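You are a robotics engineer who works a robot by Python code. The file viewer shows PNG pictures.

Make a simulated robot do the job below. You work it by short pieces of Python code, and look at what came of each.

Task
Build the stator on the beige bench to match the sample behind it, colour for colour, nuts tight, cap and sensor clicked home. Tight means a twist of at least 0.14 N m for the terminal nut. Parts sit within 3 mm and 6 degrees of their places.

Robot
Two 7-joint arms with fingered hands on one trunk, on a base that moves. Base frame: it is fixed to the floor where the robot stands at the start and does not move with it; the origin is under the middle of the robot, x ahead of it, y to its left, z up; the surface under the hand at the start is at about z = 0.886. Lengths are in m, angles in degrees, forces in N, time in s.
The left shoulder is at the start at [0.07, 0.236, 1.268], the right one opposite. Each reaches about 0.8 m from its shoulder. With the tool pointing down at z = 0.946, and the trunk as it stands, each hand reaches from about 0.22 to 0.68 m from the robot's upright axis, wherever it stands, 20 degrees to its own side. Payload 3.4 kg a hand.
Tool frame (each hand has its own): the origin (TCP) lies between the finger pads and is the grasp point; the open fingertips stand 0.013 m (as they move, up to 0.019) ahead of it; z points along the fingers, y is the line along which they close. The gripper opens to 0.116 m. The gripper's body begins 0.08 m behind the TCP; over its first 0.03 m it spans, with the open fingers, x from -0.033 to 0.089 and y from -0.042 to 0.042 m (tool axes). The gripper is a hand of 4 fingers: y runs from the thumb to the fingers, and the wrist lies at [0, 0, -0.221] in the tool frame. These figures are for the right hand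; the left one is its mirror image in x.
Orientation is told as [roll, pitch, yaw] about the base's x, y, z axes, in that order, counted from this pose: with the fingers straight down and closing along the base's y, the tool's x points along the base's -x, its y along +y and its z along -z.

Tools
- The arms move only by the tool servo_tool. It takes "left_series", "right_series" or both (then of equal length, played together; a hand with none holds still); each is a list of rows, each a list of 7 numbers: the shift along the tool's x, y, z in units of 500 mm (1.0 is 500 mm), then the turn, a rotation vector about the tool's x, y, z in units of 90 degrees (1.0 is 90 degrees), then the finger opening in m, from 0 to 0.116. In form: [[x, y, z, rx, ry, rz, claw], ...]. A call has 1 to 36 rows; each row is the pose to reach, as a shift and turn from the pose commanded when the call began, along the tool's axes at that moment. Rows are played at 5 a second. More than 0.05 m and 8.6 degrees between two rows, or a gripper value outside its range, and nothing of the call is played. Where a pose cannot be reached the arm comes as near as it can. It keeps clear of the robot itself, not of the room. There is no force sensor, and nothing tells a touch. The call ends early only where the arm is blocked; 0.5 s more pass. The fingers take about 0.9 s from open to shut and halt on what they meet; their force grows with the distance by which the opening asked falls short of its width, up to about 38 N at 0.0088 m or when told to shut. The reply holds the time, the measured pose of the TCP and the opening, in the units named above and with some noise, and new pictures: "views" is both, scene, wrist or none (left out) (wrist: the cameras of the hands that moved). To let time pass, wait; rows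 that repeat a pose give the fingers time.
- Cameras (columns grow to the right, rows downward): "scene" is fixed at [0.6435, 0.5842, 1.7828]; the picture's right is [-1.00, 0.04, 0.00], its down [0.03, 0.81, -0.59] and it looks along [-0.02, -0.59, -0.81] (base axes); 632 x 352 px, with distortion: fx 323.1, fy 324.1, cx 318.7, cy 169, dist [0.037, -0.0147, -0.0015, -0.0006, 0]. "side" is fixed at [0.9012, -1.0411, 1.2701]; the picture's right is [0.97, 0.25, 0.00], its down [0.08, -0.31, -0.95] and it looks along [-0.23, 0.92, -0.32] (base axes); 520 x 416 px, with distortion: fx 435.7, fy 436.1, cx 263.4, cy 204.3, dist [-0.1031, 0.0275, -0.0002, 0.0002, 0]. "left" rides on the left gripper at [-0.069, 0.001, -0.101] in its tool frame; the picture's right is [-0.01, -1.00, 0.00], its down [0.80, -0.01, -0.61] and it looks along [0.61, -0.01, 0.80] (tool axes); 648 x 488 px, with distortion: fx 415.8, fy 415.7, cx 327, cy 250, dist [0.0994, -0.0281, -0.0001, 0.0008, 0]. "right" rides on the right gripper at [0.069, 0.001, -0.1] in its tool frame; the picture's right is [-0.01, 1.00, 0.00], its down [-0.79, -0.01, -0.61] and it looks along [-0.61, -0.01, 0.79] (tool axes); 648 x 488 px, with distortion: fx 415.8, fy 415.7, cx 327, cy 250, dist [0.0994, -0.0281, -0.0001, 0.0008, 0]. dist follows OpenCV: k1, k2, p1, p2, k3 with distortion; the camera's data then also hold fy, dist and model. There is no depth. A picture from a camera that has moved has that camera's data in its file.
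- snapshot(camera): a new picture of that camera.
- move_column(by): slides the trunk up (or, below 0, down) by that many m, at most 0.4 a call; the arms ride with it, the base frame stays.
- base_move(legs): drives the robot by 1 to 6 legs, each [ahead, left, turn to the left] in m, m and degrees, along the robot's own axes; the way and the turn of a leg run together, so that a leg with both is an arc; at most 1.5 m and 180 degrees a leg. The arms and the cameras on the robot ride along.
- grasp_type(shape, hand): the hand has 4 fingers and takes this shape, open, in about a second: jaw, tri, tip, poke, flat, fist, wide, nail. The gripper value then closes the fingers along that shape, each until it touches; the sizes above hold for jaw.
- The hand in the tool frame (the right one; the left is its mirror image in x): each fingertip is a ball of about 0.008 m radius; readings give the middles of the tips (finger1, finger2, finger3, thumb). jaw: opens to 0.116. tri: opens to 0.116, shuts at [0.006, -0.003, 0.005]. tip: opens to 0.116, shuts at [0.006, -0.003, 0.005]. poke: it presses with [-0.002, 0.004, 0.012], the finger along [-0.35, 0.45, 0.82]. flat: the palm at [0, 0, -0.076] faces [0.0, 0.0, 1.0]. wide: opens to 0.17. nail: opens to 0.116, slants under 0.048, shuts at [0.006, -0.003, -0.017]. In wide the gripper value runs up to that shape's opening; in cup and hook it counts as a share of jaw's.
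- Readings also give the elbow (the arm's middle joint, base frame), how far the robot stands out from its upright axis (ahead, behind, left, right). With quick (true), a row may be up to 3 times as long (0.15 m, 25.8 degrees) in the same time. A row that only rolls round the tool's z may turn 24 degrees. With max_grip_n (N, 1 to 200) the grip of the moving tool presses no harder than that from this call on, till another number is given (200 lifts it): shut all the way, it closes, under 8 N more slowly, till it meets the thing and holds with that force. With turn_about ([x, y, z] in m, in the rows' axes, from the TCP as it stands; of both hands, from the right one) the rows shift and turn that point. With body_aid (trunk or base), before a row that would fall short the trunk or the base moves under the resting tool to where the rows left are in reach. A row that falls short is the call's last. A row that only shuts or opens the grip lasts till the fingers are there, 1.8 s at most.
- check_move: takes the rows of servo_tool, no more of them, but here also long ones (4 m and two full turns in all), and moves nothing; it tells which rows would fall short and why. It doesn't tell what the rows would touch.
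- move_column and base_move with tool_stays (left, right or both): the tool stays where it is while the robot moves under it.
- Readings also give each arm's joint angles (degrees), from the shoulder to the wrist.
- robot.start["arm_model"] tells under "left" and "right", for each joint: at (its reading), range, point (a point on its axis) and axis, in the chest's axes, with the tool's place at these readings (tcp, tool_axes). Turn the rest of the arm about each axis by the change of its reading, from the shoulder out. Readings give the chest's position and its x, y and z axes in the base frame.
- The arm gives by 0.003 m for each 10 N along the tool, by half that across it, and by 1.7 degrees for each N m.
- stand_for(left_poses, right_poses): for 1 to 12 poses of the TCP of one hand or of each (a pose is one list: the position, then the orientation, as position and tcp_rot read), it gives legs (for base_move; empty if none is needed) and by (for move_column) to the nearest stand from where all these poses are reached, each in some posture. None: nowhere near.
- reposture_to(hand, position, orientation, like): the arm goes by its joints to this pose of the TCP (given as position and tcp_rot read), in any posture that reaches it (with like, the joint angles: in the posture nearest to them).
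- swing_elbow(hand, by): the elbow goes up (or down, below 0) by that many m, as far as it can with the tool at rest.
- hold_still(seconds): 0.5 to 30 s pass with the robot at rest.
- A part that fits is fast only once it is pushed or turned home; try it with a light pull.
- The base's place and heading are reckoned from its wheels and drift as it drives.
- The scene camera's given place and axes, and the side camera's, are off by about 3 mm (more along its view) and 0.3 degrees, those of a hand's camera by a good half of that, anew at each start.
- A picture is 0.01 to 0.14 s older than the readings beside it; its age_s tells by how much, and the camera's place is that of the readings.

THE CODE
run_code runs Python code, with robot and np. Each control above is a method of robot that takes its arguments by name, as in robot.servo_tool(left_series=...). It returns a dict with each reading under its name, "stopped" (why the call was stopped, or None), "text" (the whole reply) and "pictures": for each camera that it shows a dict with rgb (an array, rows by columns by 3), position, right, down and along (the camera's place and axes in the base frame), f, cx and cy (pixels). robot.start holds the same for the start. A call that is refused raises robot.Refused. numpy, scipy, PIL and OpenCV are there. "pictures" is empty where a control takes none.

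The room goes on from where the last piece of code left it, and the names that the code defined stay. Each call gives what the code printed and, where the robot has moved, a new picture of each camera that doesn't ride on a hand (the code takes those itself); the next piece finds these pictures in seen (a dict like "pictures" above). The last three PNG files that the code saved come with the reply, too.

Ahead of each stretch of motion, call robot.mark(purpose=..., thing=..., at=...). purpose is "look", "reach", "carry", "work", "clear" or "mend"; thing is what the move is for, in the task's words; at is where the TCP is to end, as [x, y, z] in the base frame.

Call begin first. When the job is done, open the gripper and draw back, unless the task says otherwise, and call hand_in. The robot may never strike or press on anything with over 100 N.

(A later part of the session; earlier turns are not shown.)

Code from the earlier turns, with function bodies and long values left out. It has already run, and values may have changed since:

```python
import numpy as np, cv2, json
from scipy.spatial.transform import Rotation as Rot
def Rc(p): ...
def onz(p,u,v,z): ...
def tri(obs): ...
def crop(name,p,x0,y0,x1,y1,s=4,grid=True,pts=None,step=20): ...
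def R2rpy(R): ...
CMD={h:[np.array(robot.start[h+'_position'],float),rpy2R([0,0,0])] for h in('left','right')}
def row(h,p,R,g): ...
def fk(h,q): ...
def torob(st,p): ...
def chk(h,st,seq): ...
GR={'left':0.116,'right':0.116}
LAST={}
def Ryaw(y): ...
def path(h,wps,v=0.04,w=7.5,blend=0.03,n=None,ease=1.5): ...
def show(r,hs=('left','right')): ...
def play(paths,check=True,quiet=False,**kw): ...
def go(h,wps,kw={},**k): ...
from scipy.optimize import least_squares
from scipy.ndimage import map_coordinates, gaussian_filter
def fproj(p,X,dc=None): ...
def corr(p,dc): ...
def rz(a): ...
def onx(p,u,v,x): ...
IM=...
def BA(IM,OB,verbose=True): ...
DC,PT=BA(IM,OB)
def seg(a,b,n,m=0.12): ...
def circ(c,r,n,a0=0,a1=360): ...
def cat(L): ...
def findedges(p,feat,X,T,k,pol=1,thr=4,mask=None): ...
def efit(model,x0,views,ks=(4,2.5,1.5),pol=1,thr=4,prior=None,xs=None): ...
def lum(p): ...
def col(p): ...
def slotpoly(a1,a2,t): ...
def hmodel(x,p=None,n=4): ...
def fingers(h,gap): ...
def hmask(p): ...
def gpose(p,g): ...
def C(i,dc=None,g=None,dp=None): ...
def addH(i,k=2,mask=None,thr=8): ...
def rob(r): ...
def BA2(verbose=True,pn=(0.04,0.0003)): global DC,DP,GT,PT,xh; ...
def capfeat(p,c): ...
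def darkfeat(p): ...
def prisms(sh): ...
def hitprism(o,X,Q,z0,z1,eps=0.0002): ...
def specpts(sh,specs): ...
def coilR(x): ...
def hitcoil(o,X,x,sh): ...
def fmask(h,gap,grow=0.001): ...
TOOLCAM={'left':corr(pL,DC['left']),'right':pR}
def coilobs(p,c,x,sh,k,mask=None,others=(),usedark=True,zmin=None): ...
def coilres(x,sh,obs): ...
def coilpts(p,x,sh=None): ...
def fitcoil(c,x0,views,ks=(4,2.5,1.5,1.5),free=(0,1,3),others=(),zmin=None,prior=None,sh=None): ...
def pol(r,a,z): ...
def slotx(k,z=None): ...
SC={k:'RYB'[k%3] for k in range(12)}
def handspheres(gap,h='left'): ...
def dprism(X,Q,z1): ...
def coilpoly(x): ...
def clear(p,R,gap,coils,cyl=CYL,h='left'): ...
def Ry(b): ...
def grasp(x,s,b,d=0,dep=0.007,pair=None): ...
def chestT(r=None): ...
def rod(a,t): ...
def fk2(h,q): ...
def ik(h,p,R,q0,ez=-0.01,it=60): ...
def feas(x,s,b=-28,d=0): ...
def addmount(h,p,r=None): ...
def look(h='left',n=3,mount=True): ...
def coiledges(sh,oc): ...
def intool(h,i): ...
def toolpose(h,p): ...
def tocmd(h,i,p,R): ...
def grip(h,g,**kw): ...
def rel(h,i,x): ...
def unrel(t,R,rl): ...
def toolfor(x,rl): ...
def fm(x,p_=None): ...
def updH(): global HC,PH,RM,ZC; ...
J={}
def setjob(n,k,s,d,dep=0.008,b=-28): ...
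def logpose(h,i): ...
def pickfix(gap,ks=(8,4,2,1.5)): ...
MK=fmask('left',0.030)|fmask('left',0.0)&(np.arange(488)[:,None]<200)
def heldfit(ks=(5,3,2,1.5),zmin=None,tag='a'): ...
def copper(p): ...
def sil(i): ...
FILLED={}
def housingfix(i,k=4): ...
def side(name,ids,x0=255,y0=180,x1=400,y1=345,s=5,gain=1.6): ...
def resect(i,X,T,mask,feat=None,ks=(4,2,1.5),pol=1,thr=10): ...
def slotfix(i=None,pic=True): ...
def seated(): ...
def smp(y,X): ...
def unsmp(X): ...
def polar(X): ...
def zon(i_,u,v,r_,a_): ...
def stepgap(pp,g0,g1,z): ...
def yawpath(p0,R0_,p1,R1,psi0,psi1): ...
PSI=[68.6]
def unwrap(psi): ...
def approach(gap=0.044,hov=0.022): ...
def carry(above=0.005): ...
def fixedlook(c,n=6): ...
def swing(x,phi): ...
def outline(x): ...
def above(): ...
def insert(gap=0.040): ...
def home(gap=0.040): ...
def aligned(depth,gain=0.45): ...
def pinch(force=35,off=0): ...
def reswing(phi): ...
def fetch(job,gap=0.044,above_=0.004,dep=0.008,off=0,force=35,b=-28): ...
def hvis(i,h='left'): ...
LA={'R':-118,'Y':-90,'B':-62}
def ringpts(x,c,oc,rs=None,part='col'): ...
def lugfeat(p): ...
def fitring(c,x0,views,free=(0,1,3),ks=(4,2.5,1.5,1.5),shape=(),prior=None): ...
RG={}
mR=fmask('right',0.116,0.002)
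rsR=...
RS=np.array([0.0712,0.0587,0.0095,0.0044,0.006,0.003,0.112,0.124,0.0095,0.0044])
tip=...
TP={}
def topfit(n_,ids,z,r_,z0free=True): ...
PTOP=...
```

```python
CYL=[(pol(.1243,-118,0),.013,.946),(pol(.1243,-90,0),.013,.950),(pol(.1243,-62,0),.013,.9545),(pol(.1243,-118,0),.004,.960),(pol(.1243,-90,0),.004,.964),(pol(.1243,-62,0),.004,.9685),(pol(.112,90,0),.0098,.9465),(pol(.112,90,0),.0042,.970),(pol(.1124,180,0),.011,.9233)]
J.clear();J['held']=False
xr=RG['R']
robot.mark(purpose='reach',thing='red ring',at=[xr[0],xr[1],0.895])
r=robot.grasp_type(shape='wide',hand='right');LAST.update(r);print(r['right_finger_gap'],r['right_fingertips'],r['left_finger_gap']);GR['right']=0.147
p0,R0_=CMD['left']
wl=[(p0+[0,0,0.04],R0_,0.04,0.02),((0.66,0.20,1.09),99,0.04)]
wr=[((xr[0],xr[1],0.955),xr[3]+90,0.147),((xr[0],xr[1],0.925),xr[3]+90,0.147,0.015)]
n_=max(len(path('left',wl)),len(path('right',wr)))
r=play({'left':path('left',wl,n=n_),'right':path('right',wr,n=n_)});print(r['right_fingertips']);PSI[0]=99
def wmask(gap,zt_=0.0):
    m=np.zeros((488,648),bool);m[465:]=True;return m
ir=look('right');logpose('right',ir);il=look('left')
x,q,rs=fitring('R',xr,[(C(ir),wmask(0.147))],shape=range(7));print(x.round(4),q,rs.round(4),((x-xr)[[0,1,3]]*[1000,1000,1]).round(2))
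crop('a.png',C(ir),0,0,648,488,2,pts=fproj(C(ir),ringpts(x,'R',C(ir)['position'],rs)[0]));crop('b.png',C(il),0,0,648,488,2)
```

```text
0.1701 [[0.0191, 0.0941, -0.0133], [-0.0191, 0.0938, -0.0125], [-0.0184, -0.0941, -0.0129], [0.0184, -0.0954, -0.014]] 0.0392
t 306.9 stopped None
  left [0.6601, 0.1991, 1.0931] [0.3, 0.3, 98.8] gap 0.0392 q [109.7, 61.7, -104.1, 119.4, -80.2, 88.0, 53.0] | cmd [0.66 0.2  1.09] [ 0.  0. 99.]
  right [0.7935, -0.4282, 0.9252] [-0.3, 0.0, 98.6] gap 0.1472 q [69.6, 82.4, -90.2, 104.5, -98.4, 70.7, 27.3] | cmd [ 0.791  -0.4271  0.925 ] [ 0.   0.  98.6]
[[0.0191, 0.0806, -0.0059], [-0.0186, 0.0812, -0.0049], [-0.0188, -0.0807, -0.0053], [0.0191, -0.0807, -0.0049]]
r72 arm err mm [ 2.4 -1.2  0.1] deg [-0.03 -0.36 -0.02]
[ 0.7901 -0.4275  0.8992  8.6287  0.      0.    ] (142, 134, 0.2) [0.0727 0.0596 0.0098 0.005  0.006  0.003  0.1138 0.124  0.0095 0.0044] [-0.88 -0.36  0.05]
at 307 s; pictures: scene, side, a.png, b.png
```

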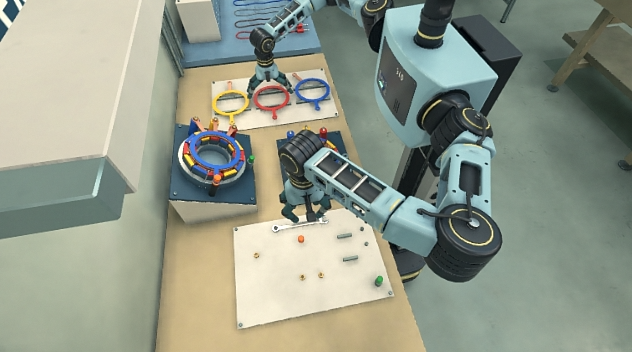

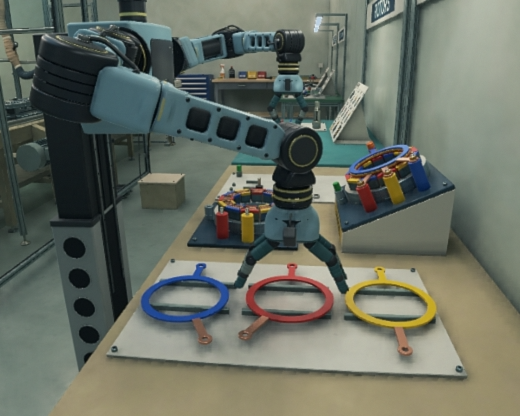

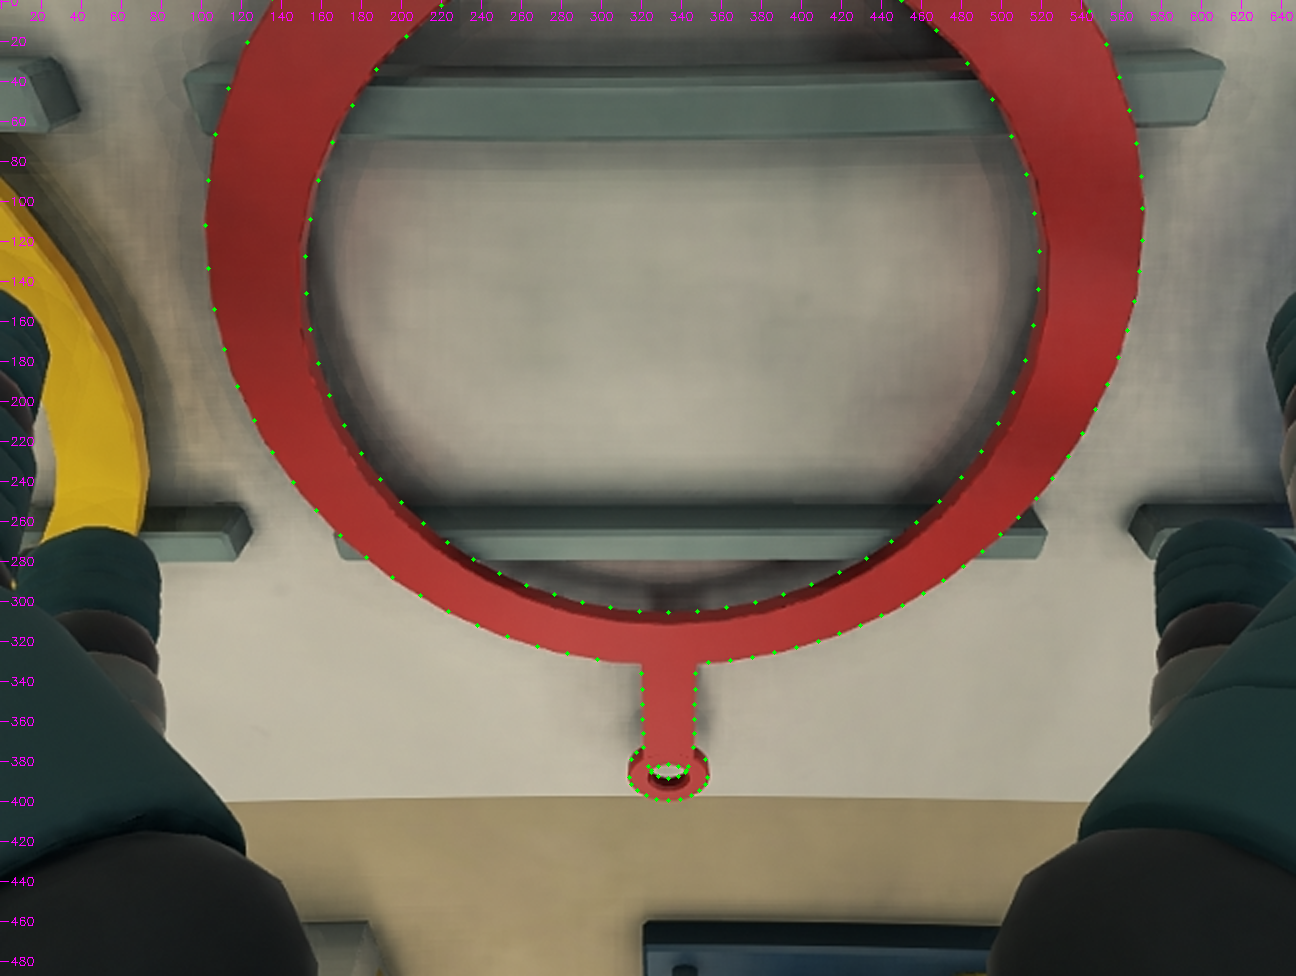

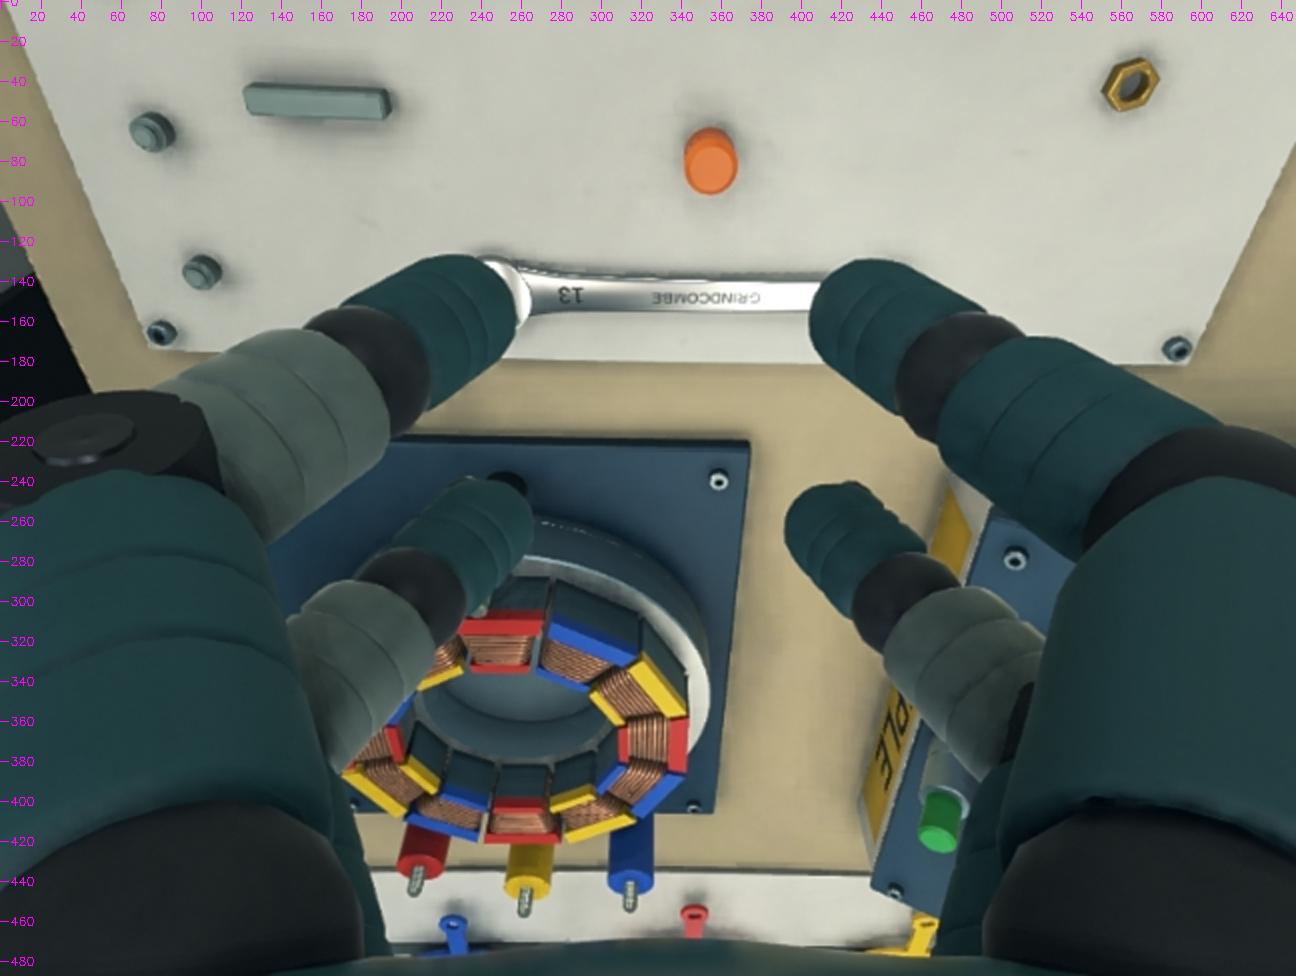

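```python
RS[:7]=[0.0715,0.0586,0.0096,0.0048,0.006,0.003,0.112]
pt=intool('right',ir)
def ballsil(p,c,r_):
    d=c-p['position'];D=np.linalg.norm(d);d=d/D;u=np.cross(d,[0,0,1]);u/=np.linalg.norm(u);v=np.cross(d,u);an=np.linspace(0,2*np.pi,24)
    return fproj(p,c-d*r_*r_/D+r_*np.sqrt(1-(r_/D)**2)*(np.outer(np.cos(an),u)+np.outer(np.sin(an),v)))
B=np.concatenate([ballsil(pt,np.array(f_),0.008) for f_ in LAST['right_fingertips']])
x,q,rs=fitring('R',xr,[(C(ir),wmask(0.147))],free=(0,1,2,3));print(x.round(4),q)
x6,q,rs=fitring('R',x,[(C(ir),wmask(0.147))],free=range(6));print(x6.round(4),q)
crop('a.png',C(ir),0,120,648,360,2,pts=B)
i_=fixedlook('side',4);t,R=toolpose('right',IM[ir][1]);B=np.concatenate([ballsil(C(i_),t+R@np.array(f_),0.008) for f_ in LAST['right_fingertips']])
crop('b.png',C(i_),220,230,370,310,9,pts=B)
```

```text
[ 0.7903 -0.4286  0.9013  8.6279  0.      0.    ] (141, 130, 0.23)
[ 0.7902 -0.4286  0.9012  8.5784  0.0009 -0.0023] (141, 134, 0.22)
at 307 s; pictures: a.png, b.png
```

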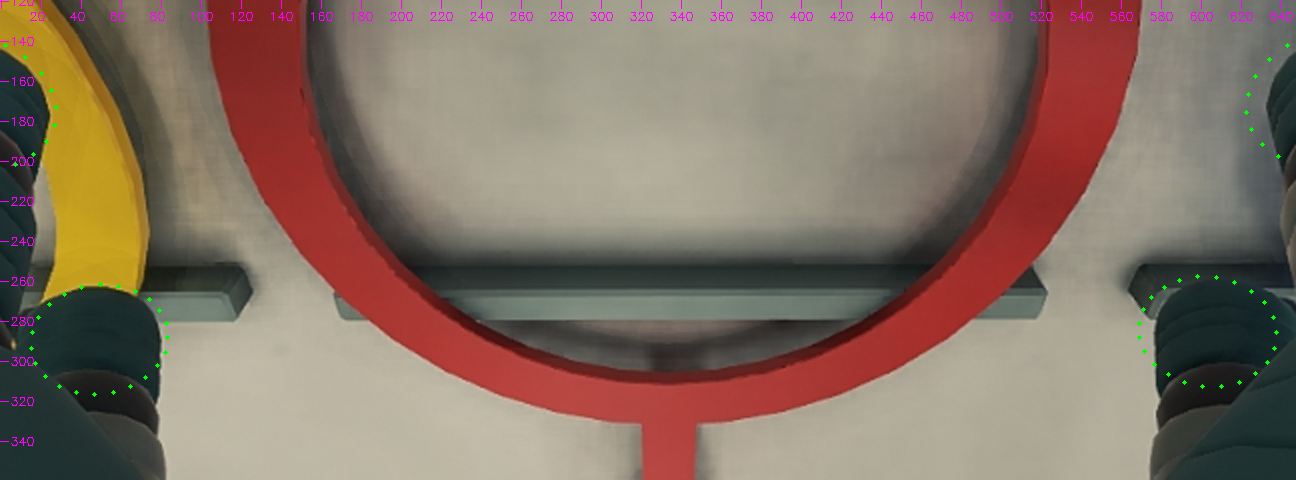

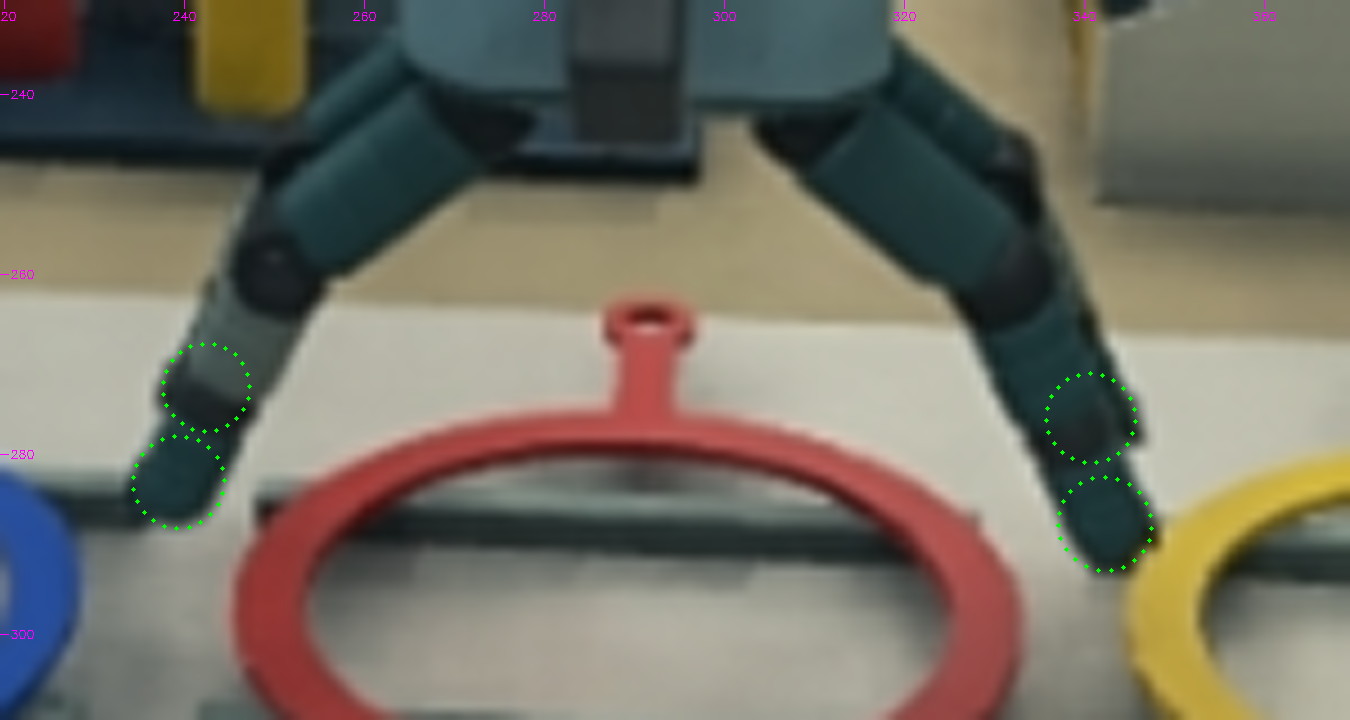

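```python
K_={}
EMR=np.array([0.0016,-0.0008,0.0])
def ringgrab(c,ir,x,ztop=0.9003,force=20):
    t,Rm=toolpose('right',IM[ir][1]);e=0.5*(t-CMD['right'][0])+0.5*EMR;R=Ryaw(x[3]+90)
    R=Rot.from_rotvec(-0.7*Rot.from_matrix(Rm@CMD['right'][1].T).as_rotvec()).as_matrix()@R
    pg=np.array([x[0],x[1],ztop-0.002])-R@np.array([0,0.0006,0])-e
    go('right',[(pg+[0,0,0.012],R,0.147),(pg,R,0.147)],v=0.008,blend=0.004,ease=1,kw=dict(quiet=True))
    r=grip('right',0.0,max_grip_n=force,quiet=True);print(r['right_finger_gap'],r['right_fingertips'])
    i=look('right');logpose('right',i)
    x1,q,_=fitring(c,x,[(C(i),wmask(0))],free=range(6),ks=(8,4,2,1.5));print('held',x1.round(4),q)
    K_.update(c=c,RL=rel('right',i,x1),i0=i,x=x1);print('rel',(K_['RL'][0]*1000).round(1))
    crop('a.png',C(i),0,0,648,488,2,pts=fproj(C(i),ringpts(x1,c,C(i)['position'])[0]))
    i_=fixedlook('side',3);u,v=fproj(C(i_),x1[:3])[0].astype(int);crop('b.png',C(i_),max(u-75,0),v-50,min(u+75,520),v+55,9,pts=fproj(C(i_),ringpts(x1,c,C(i_)['position'],None,'lug')[0]))
x[1]=-0.428
ringgrab('R',ir,x)
```

```text
0.1006 [[0.0186, 0.0463, 0.0083], [-0.0189, 0.0461, 0.0081], [-0.0189, -0.043, 0.0077], [0.0185, -0.0538, 0.0064]]
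r75 arm err mm [ 1.2 -1.8  3.2] deg [-0.01 -0.55  0.  ]
held [ 0.8147 -0.4143  0.8697 10.9721  0.2961 -0.2143] (1, 1, 0.0)
rel [-10.6 -26.3  31.9]
at 310 s; pictures: scene, side, a.png, b.png
```

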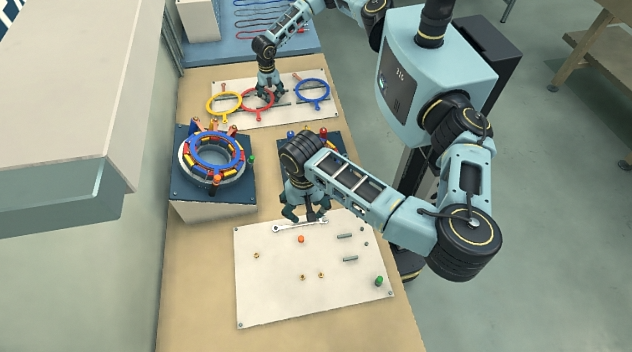

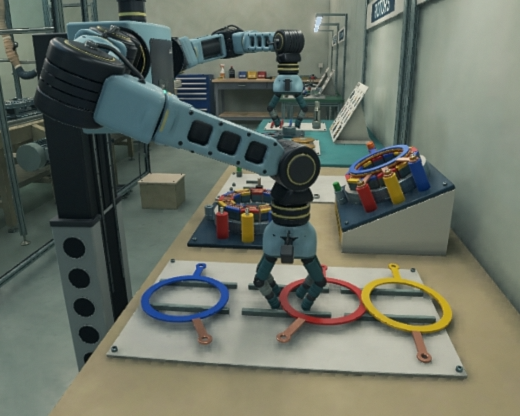

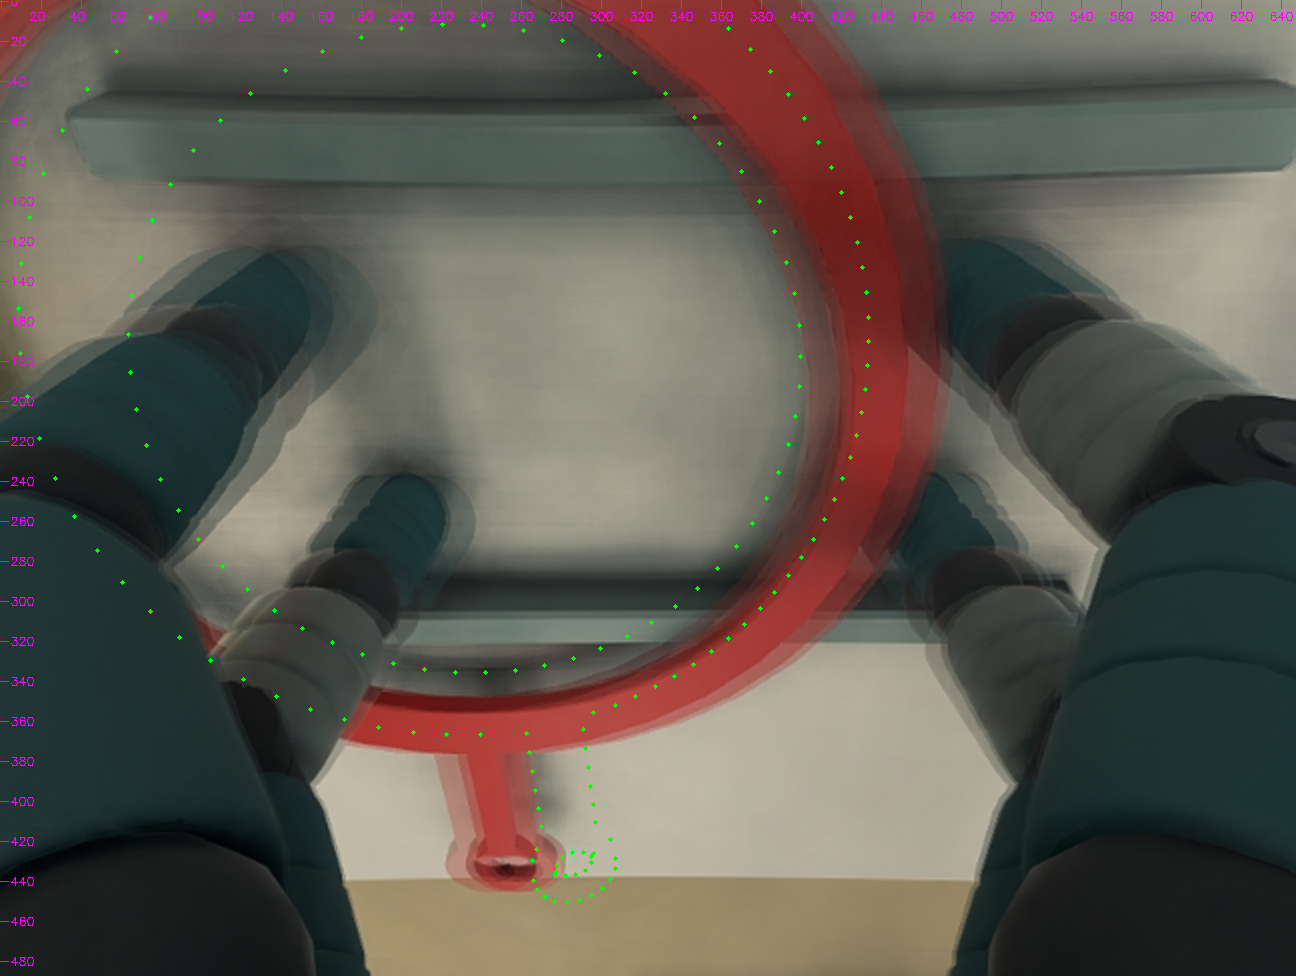

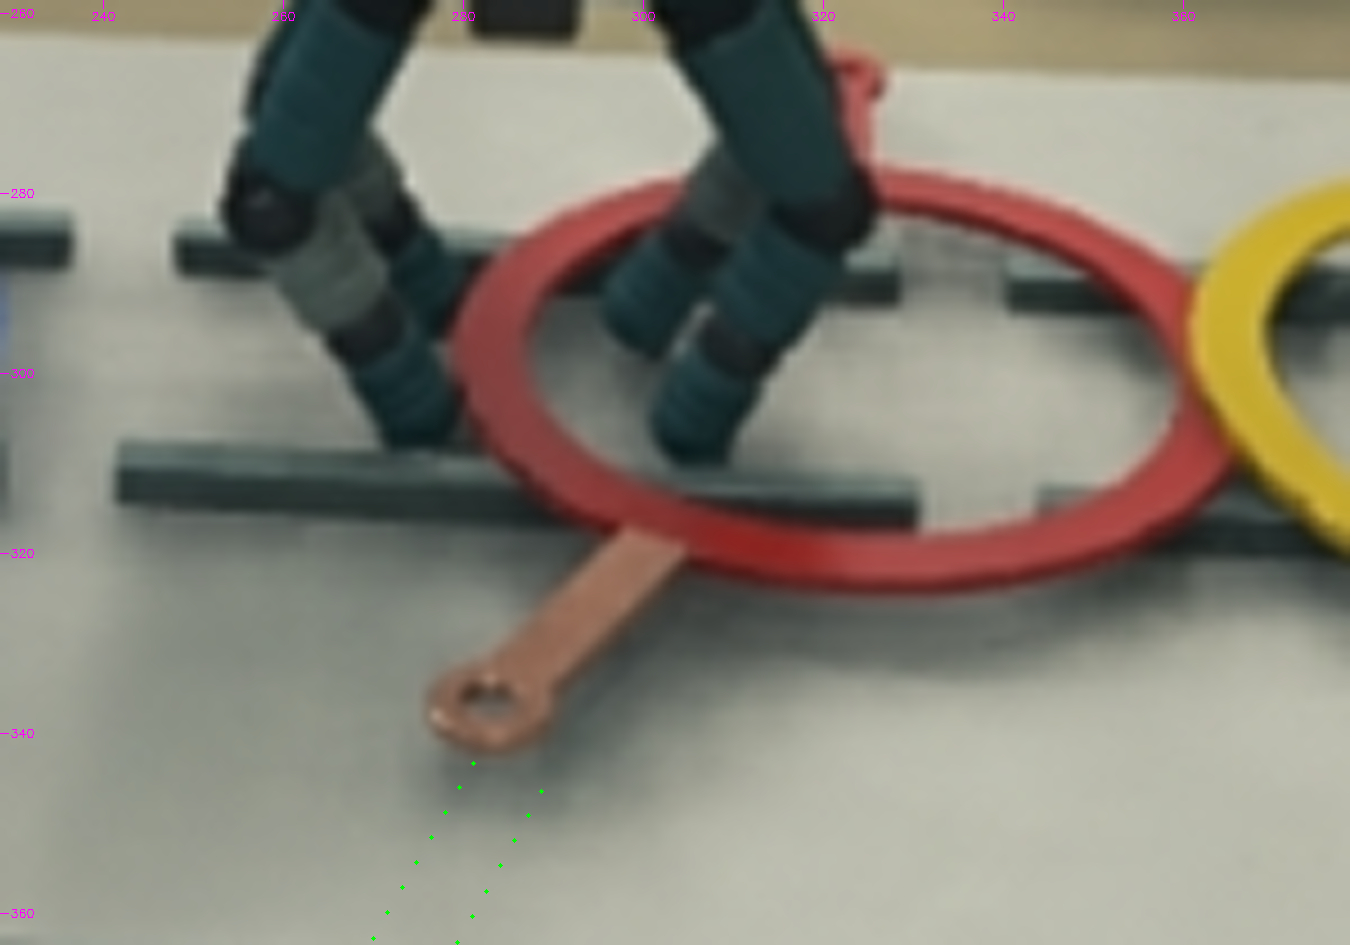

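```python
ir=look('right',2,mount=False);iD=fixedlook('side',4);iS=fixedlook('scene',4);logpose('right',ir)
print(LAST['text'])
crop('a.png',C(ir),0,0,648,488,2);crop('b.png',C(iD),220,230,480,385,6);crop('c.png',C(iS),190,50,345,140,9)
```

```text
r77 arm err mm [ 2.6 -1.5  0.1] deg [-0.12 -0.32 -0.12]
clock: 309.8
left_position: [0.6594, 0.2002, 1.0922]
left_tcp_rot: [0.1, 0.2, 98.9]
left_finger_gap: 0.0392
left_shape: tip
left_fingertips: [[-0.0192, 0.0274, 0.005], [0.0192, 0.0288, 0.0047], [0.019, -0.0278, 0.0051], [-0.0186, -0.0276, 0.0046]]
left_joint angles: [109.5, 61.4, -104.3, 119.1, -80.3, 87.9, 52.9]
left_elbow: [0.4212, 0.3939, 1.3181]
right_position: [0.7897, -0.4263, 0.902]
right_tcp_rot: [-0.4, 0.0, 98.6]
right_finger_gap: 0.1006
right_shape: wide
right_fingertips: [[0.0186, 0.0463, 0.0083], [-0.0189, 0.0461, 0.0081], [-0.0189, -0.043, 0.0077], [0.0185, -0.0538, 0.0064]]
right_joint angles: [67.1, 80.8, -91.4, 102.6, -99.5, 67.1, 27.4]
right_elbow: [0.544, -0.5685, 1.247]
right joints allow a turn about the tool's z of: [140.0, -200.0]
trunk travel left (down, up): [-0.779, 0.161]
robot x, y, heading: [0.3042, -0.1067, 12.3]
stands out: [0.475, 0.263, 0.531, 0.561]
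chest position: [0.3081, -0.1075, 1.2739]
chest axes: [[0.977, 0.2131, -0.0013], [-0.2131, 0.977, -0.0001], [0.0013, 0.0003, 1.0]]
at 310 s; pictures: a.png, b.png, c.png
```

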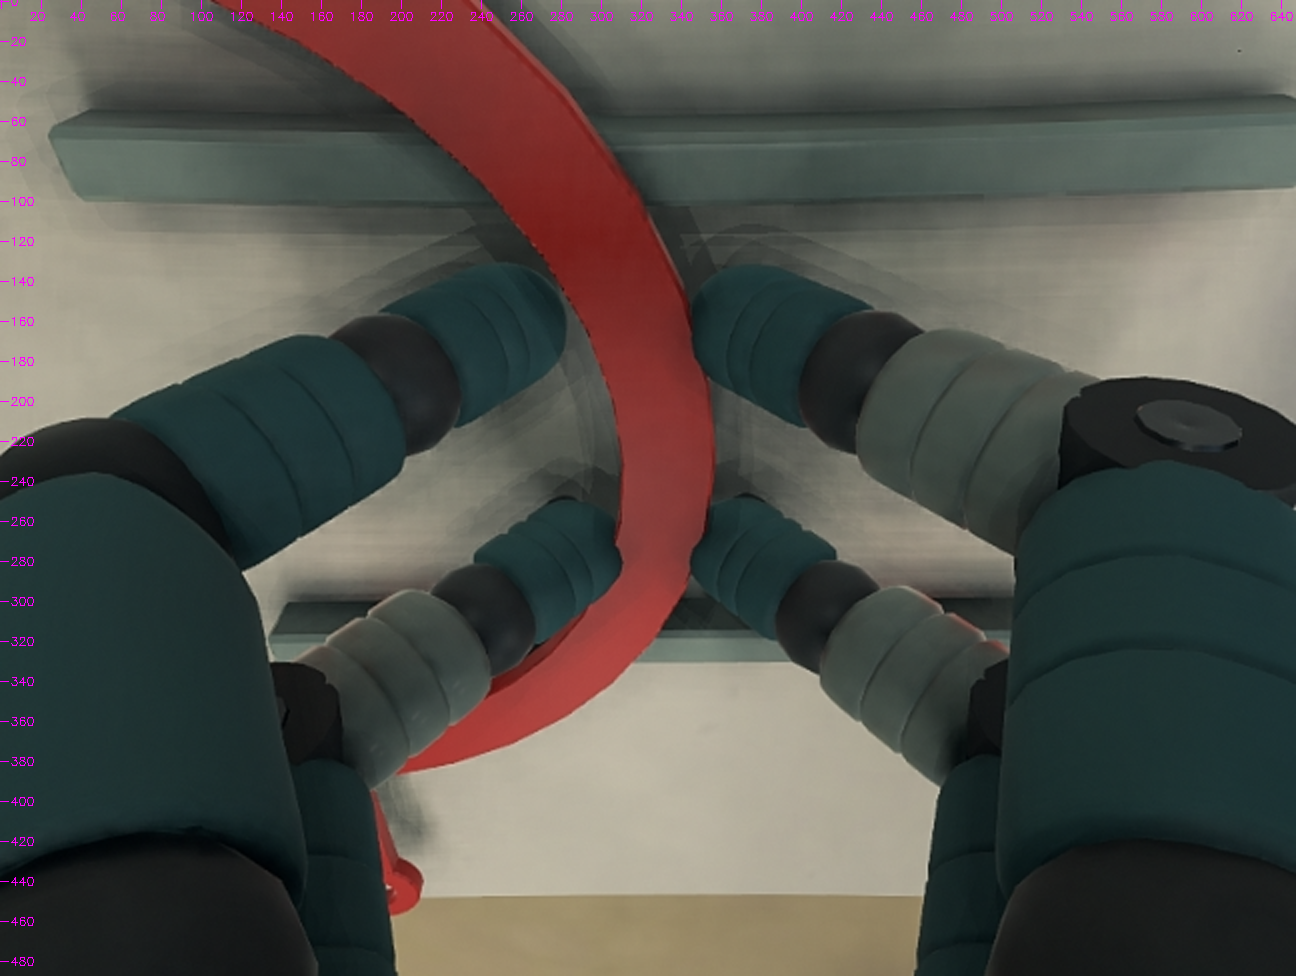

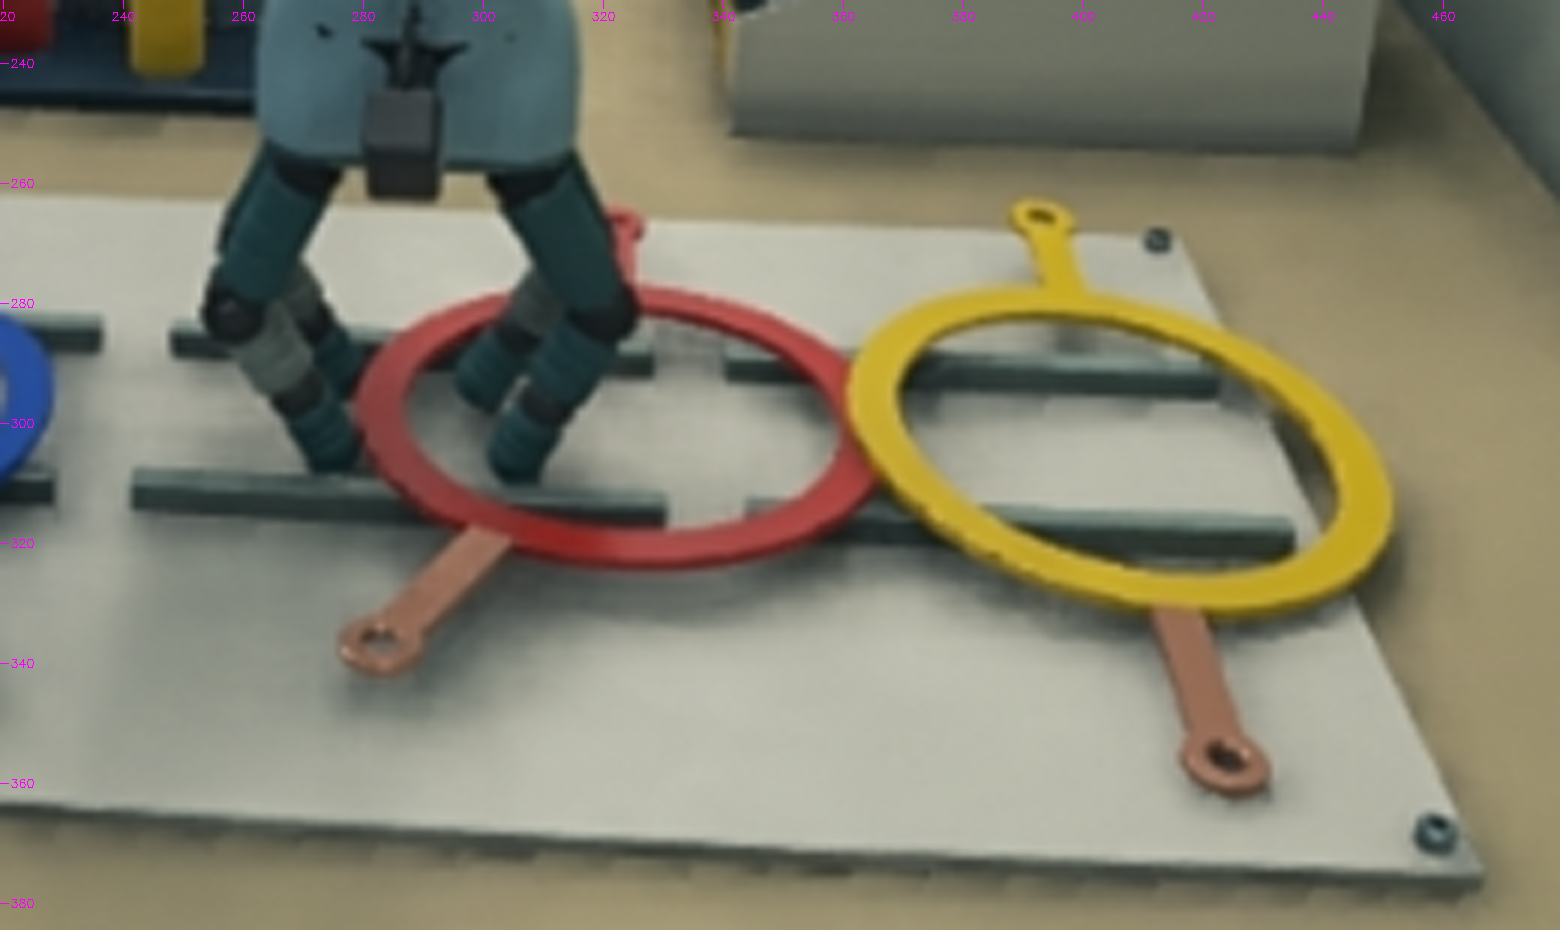

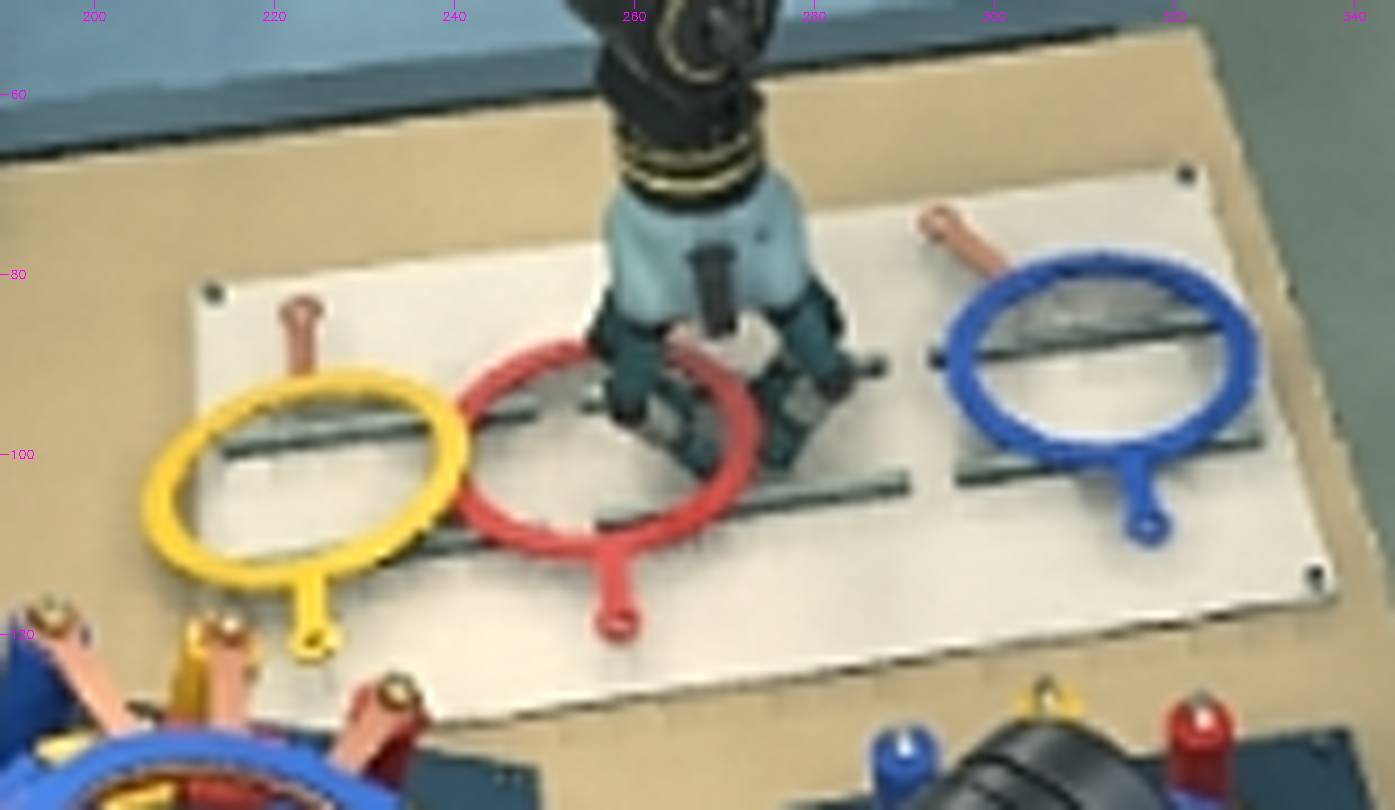

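```python
robot.mark(purpose='mend',thing='red ring pushed aside',at=[0.792,-0.42,0.903])
p0,R0_=CMD['right']
r=play({'right':[(p0+[0,0,0.002],R0_,0.026),(p0+[0,0,0.004],R0_,0.026)]},check=False);print(r['right_fingertips'])
ir=look('right',3);iD=fixedlook('side',4);iS=fixedlook('scene',4);logpose('right',ir)
TOOLCAM['right']=intool('right',ir);mR=fmask('right',0.026,0.002)
x0=RG['R'].copy();x0[:2]=[0.852,-0.418];x0[2]=0.8995
xR,q,_=fitring('R',x0,[(C(iD),None),(C(iS),None)],ks=(6,4,2,2));print(xR.round(4),q)
xR2,q,_=fitring('R',xR,[(C(ir),mR),(C(iD),None),(C(iS),None)],ks=(8,4,2,2),free=range(6));print(xR2.round(4),q)
x0=RG['Y'].copy();x0[:2]=[0.976,-0.403]
xY,q,_=fitring('Y',x0,[(C(iD),None),(C(iS),None)],ks=(8,5,3,2),free=range(6));print(xY.round(4),q)
crop('a.png',C(ir),0,0,648,488,2,pts=fproj(C(ir),ringpts(xR2,'R',C(ir)['position'])[0]))
crop('b.png',C(iD),220,230,480,385,6,pts=np.concatenate([fproj(C(iD),ringpts(x_,c,C(iD)['position'],None,pt_)[0]) for x_,c in((xR2,'R'),(xY,'Y')) for pt_ in('col','lug')]))
```

```text
t 311.4 stopped None
  right [0.7903, -0.4286, 0.9027] [-0.2, 0.1, 98.6] gap 0.0263 q [67.2, 81.1, -91.3, 103.1, -99.6, 67.4, 27.6] | cmd [ 0.7889 -0.4269  0.9023] [ 0.2 -0.1 98.6]
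[[0.0189, 0.0172, 0.0031], [-0.0185, 0.0186, 0.0026], [-0.0193, -0.0168, 0.0033], [0.0174, -0.0196, 0.004]]
r80 arm err mm [ 0.9 -1.7  0.6] deg [-0.06 -0.56 -0.06]
[ 0.8522 -0.414   0.8995 12.1512  0.      0.    ] (288, 261, 0.28)
[ 0.8511 -0.4157  0.9    11.9785  0.0061  0.0085] (355, 244, 0.49)
[ 0.9779 -0.4017  0.8986  9.5566  0.0567  0.0936] (387, 319, 0.24)
at 311 s; pictures: scene, side, a.png, b.png
```

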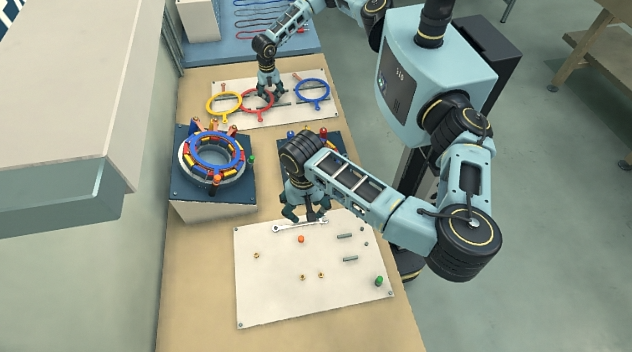

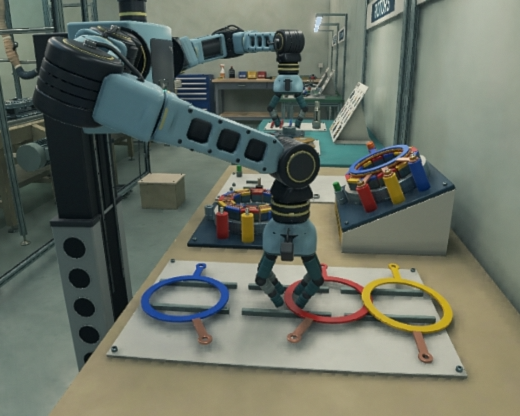

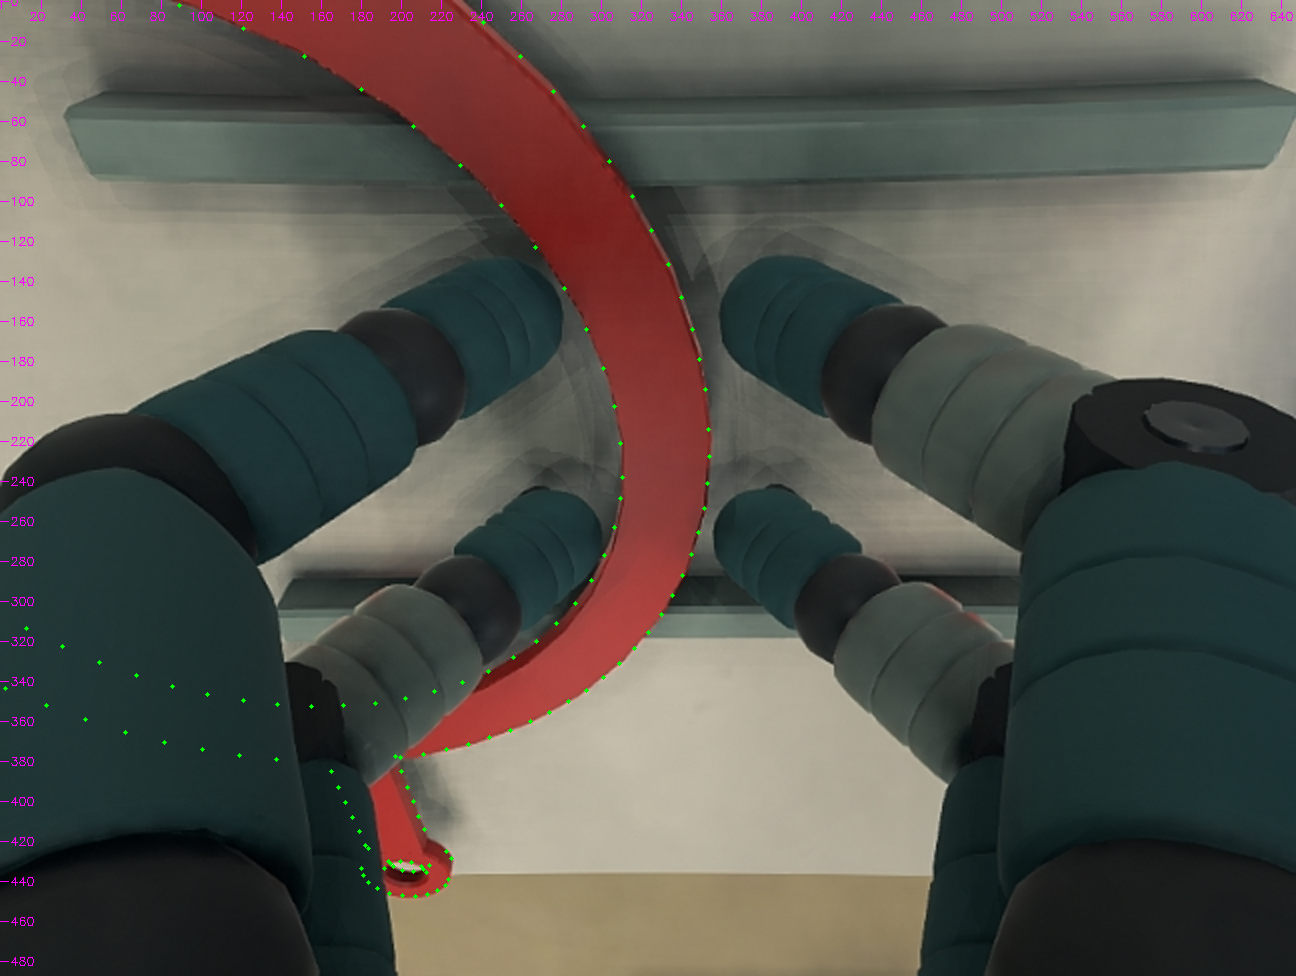

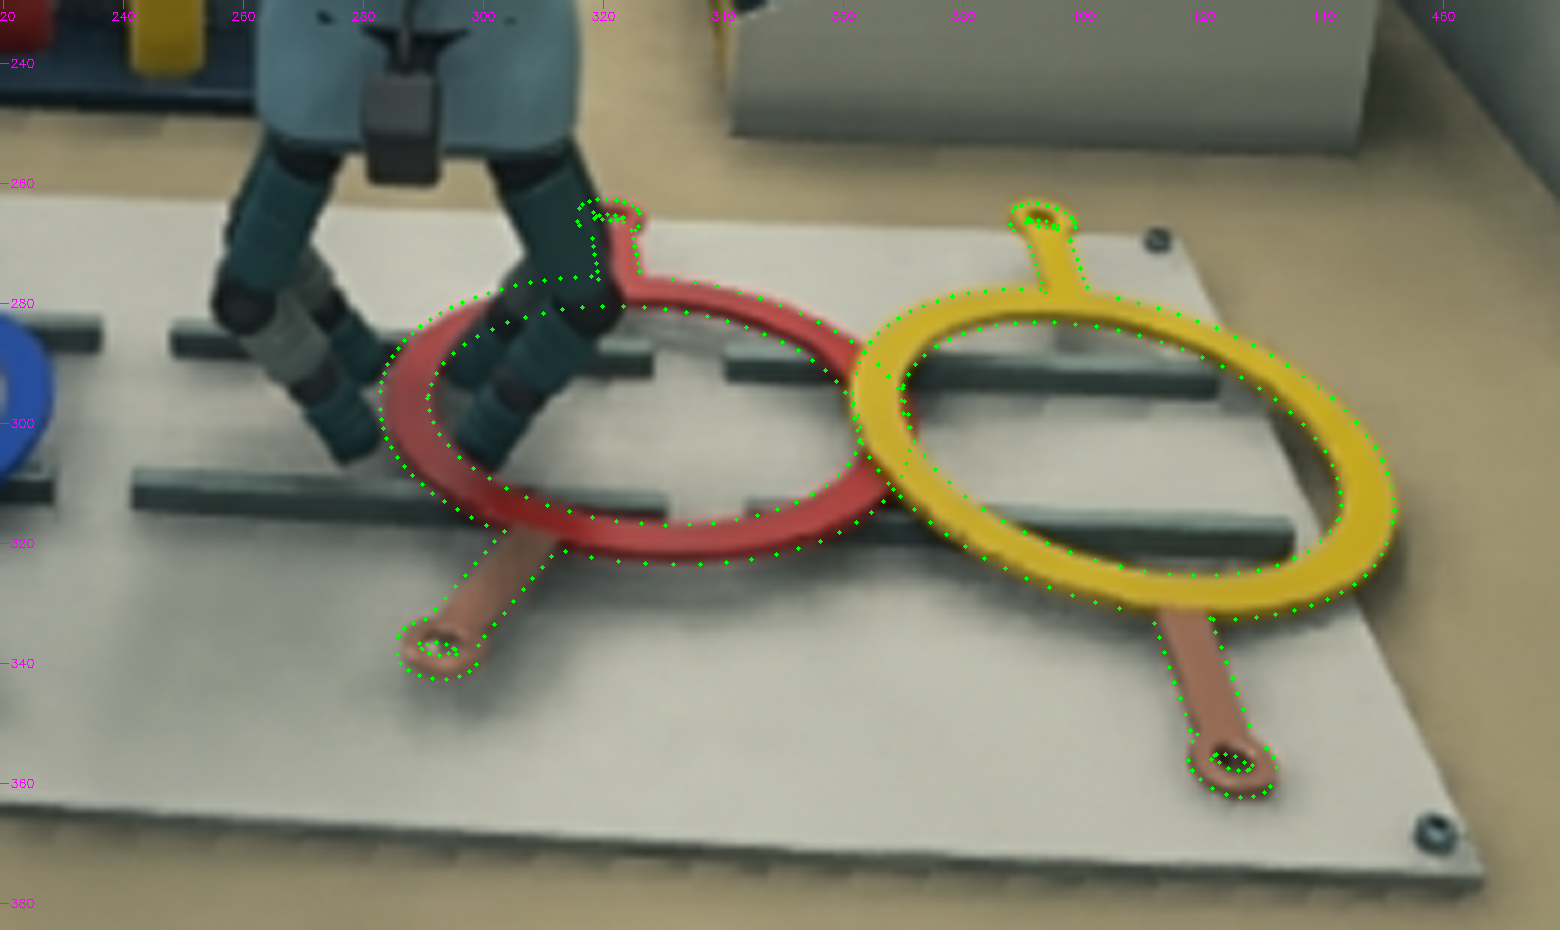

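```python
bar=[(rz(8.6).T@(onz(C(ir),u,v,0.896)-RG['R'][:3]))[1].round(4) for u,v in((380,303),(380,318),(360,62),(360,91))];print('bars',bar)
def bandpose(x,gam,dz=-0.001,rg=0.062):
    R=coilR(x);return x[:3]+R@np.array([rg*np.cos(np.radians(gam)),rg*np.sin(np.radians(gam)),dz]),R@Ryaw(gam-90)
xr=xR2.copy();xr[4:]=0;xr[2]=0.900
pg,Rg=bandpose(xr,174);print(pg,R2rpy(Rg),rz(8.6).T@(pg-RG['R'][:3]))
t,Rm=toolpose('right',IM[ir][1]);EMR=np.array([0.0017,-0.0015,0.0003])
def rcmd(p,R,i,gain=0.5):
    t,Rm=toolpose('right',IM[i][1]);e=gain*(t-CMD['right'][0])+(1-gain)*EMR
    return p-e,Rot.from_rotvec(-0.8*Rot.from_matrix(Rm@CMD['right'][1].T).as_rotvec()).as_matrix()@R
pc,Rc_=rcmd(pg-Rg@np.array([0,0.0006,0]),Rg,ir)
go('right',[(pc,Rc_,0.026)],v=0.005,ease=1,kw=dict(quiet=True))
r=play({'right':[(pc,Rc_,0.0)]*2},check=False,max_grip_n=35);print(r['right_fingertips'])
ir=look('right',3);logpose('right',ir);mR=fmask('right',0.008,0.002)
x1,q,_=fitring('R',xr,[(C(ir),mR)],ks=(6,4,2,1.5),free=range(6),prior=[.003,.003,.002,2,.05,.05]);print(x1.round(4),q)
crop('a.png',C(ir),0,0,648,488,2,pts=fproj(C(ir),ringpts(x1,'R',C(ir)['position'])[0]))
```

```text
bars [np.float64(0.0364), np.float64(0.044), np.float64(-0.0427), np.float64(-0.0362)]
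[ 0.78947904 -0.42218241  0.899     ] [ 0.          0.         95.97847318] [-0.00072867  0.00510605 -0.00021543]
t 314.3 stopped None
  right [0.7891, -0.4221, 0.8973] [0.2, 0.0, 95.8] gap 0.0071 q [66.7, 80.0, -91.3, 102.7, -99.8, 67.4, 31.3] | cmd [ 0.7888 -0.4205  0.8985] [ 0.4 -0.1 96. ]
[[0.0185, 0.0049, 0.0028], [-0.0193, 0.0069, 0.0035], [-0.0182, -0.0066, 0.0033], [0.0183, -0.0106, 0.0035]]
r83 arm err mm [-0.1 -1.2 -1.6] deg [-0.01 -0.32 -0.36]
[ 0.8515 -0.4153  0.9051 15.6295 -0.0363  0.0664] (21, 17, 0.26)
at 314 s; pictures: scene, side, a.png
```

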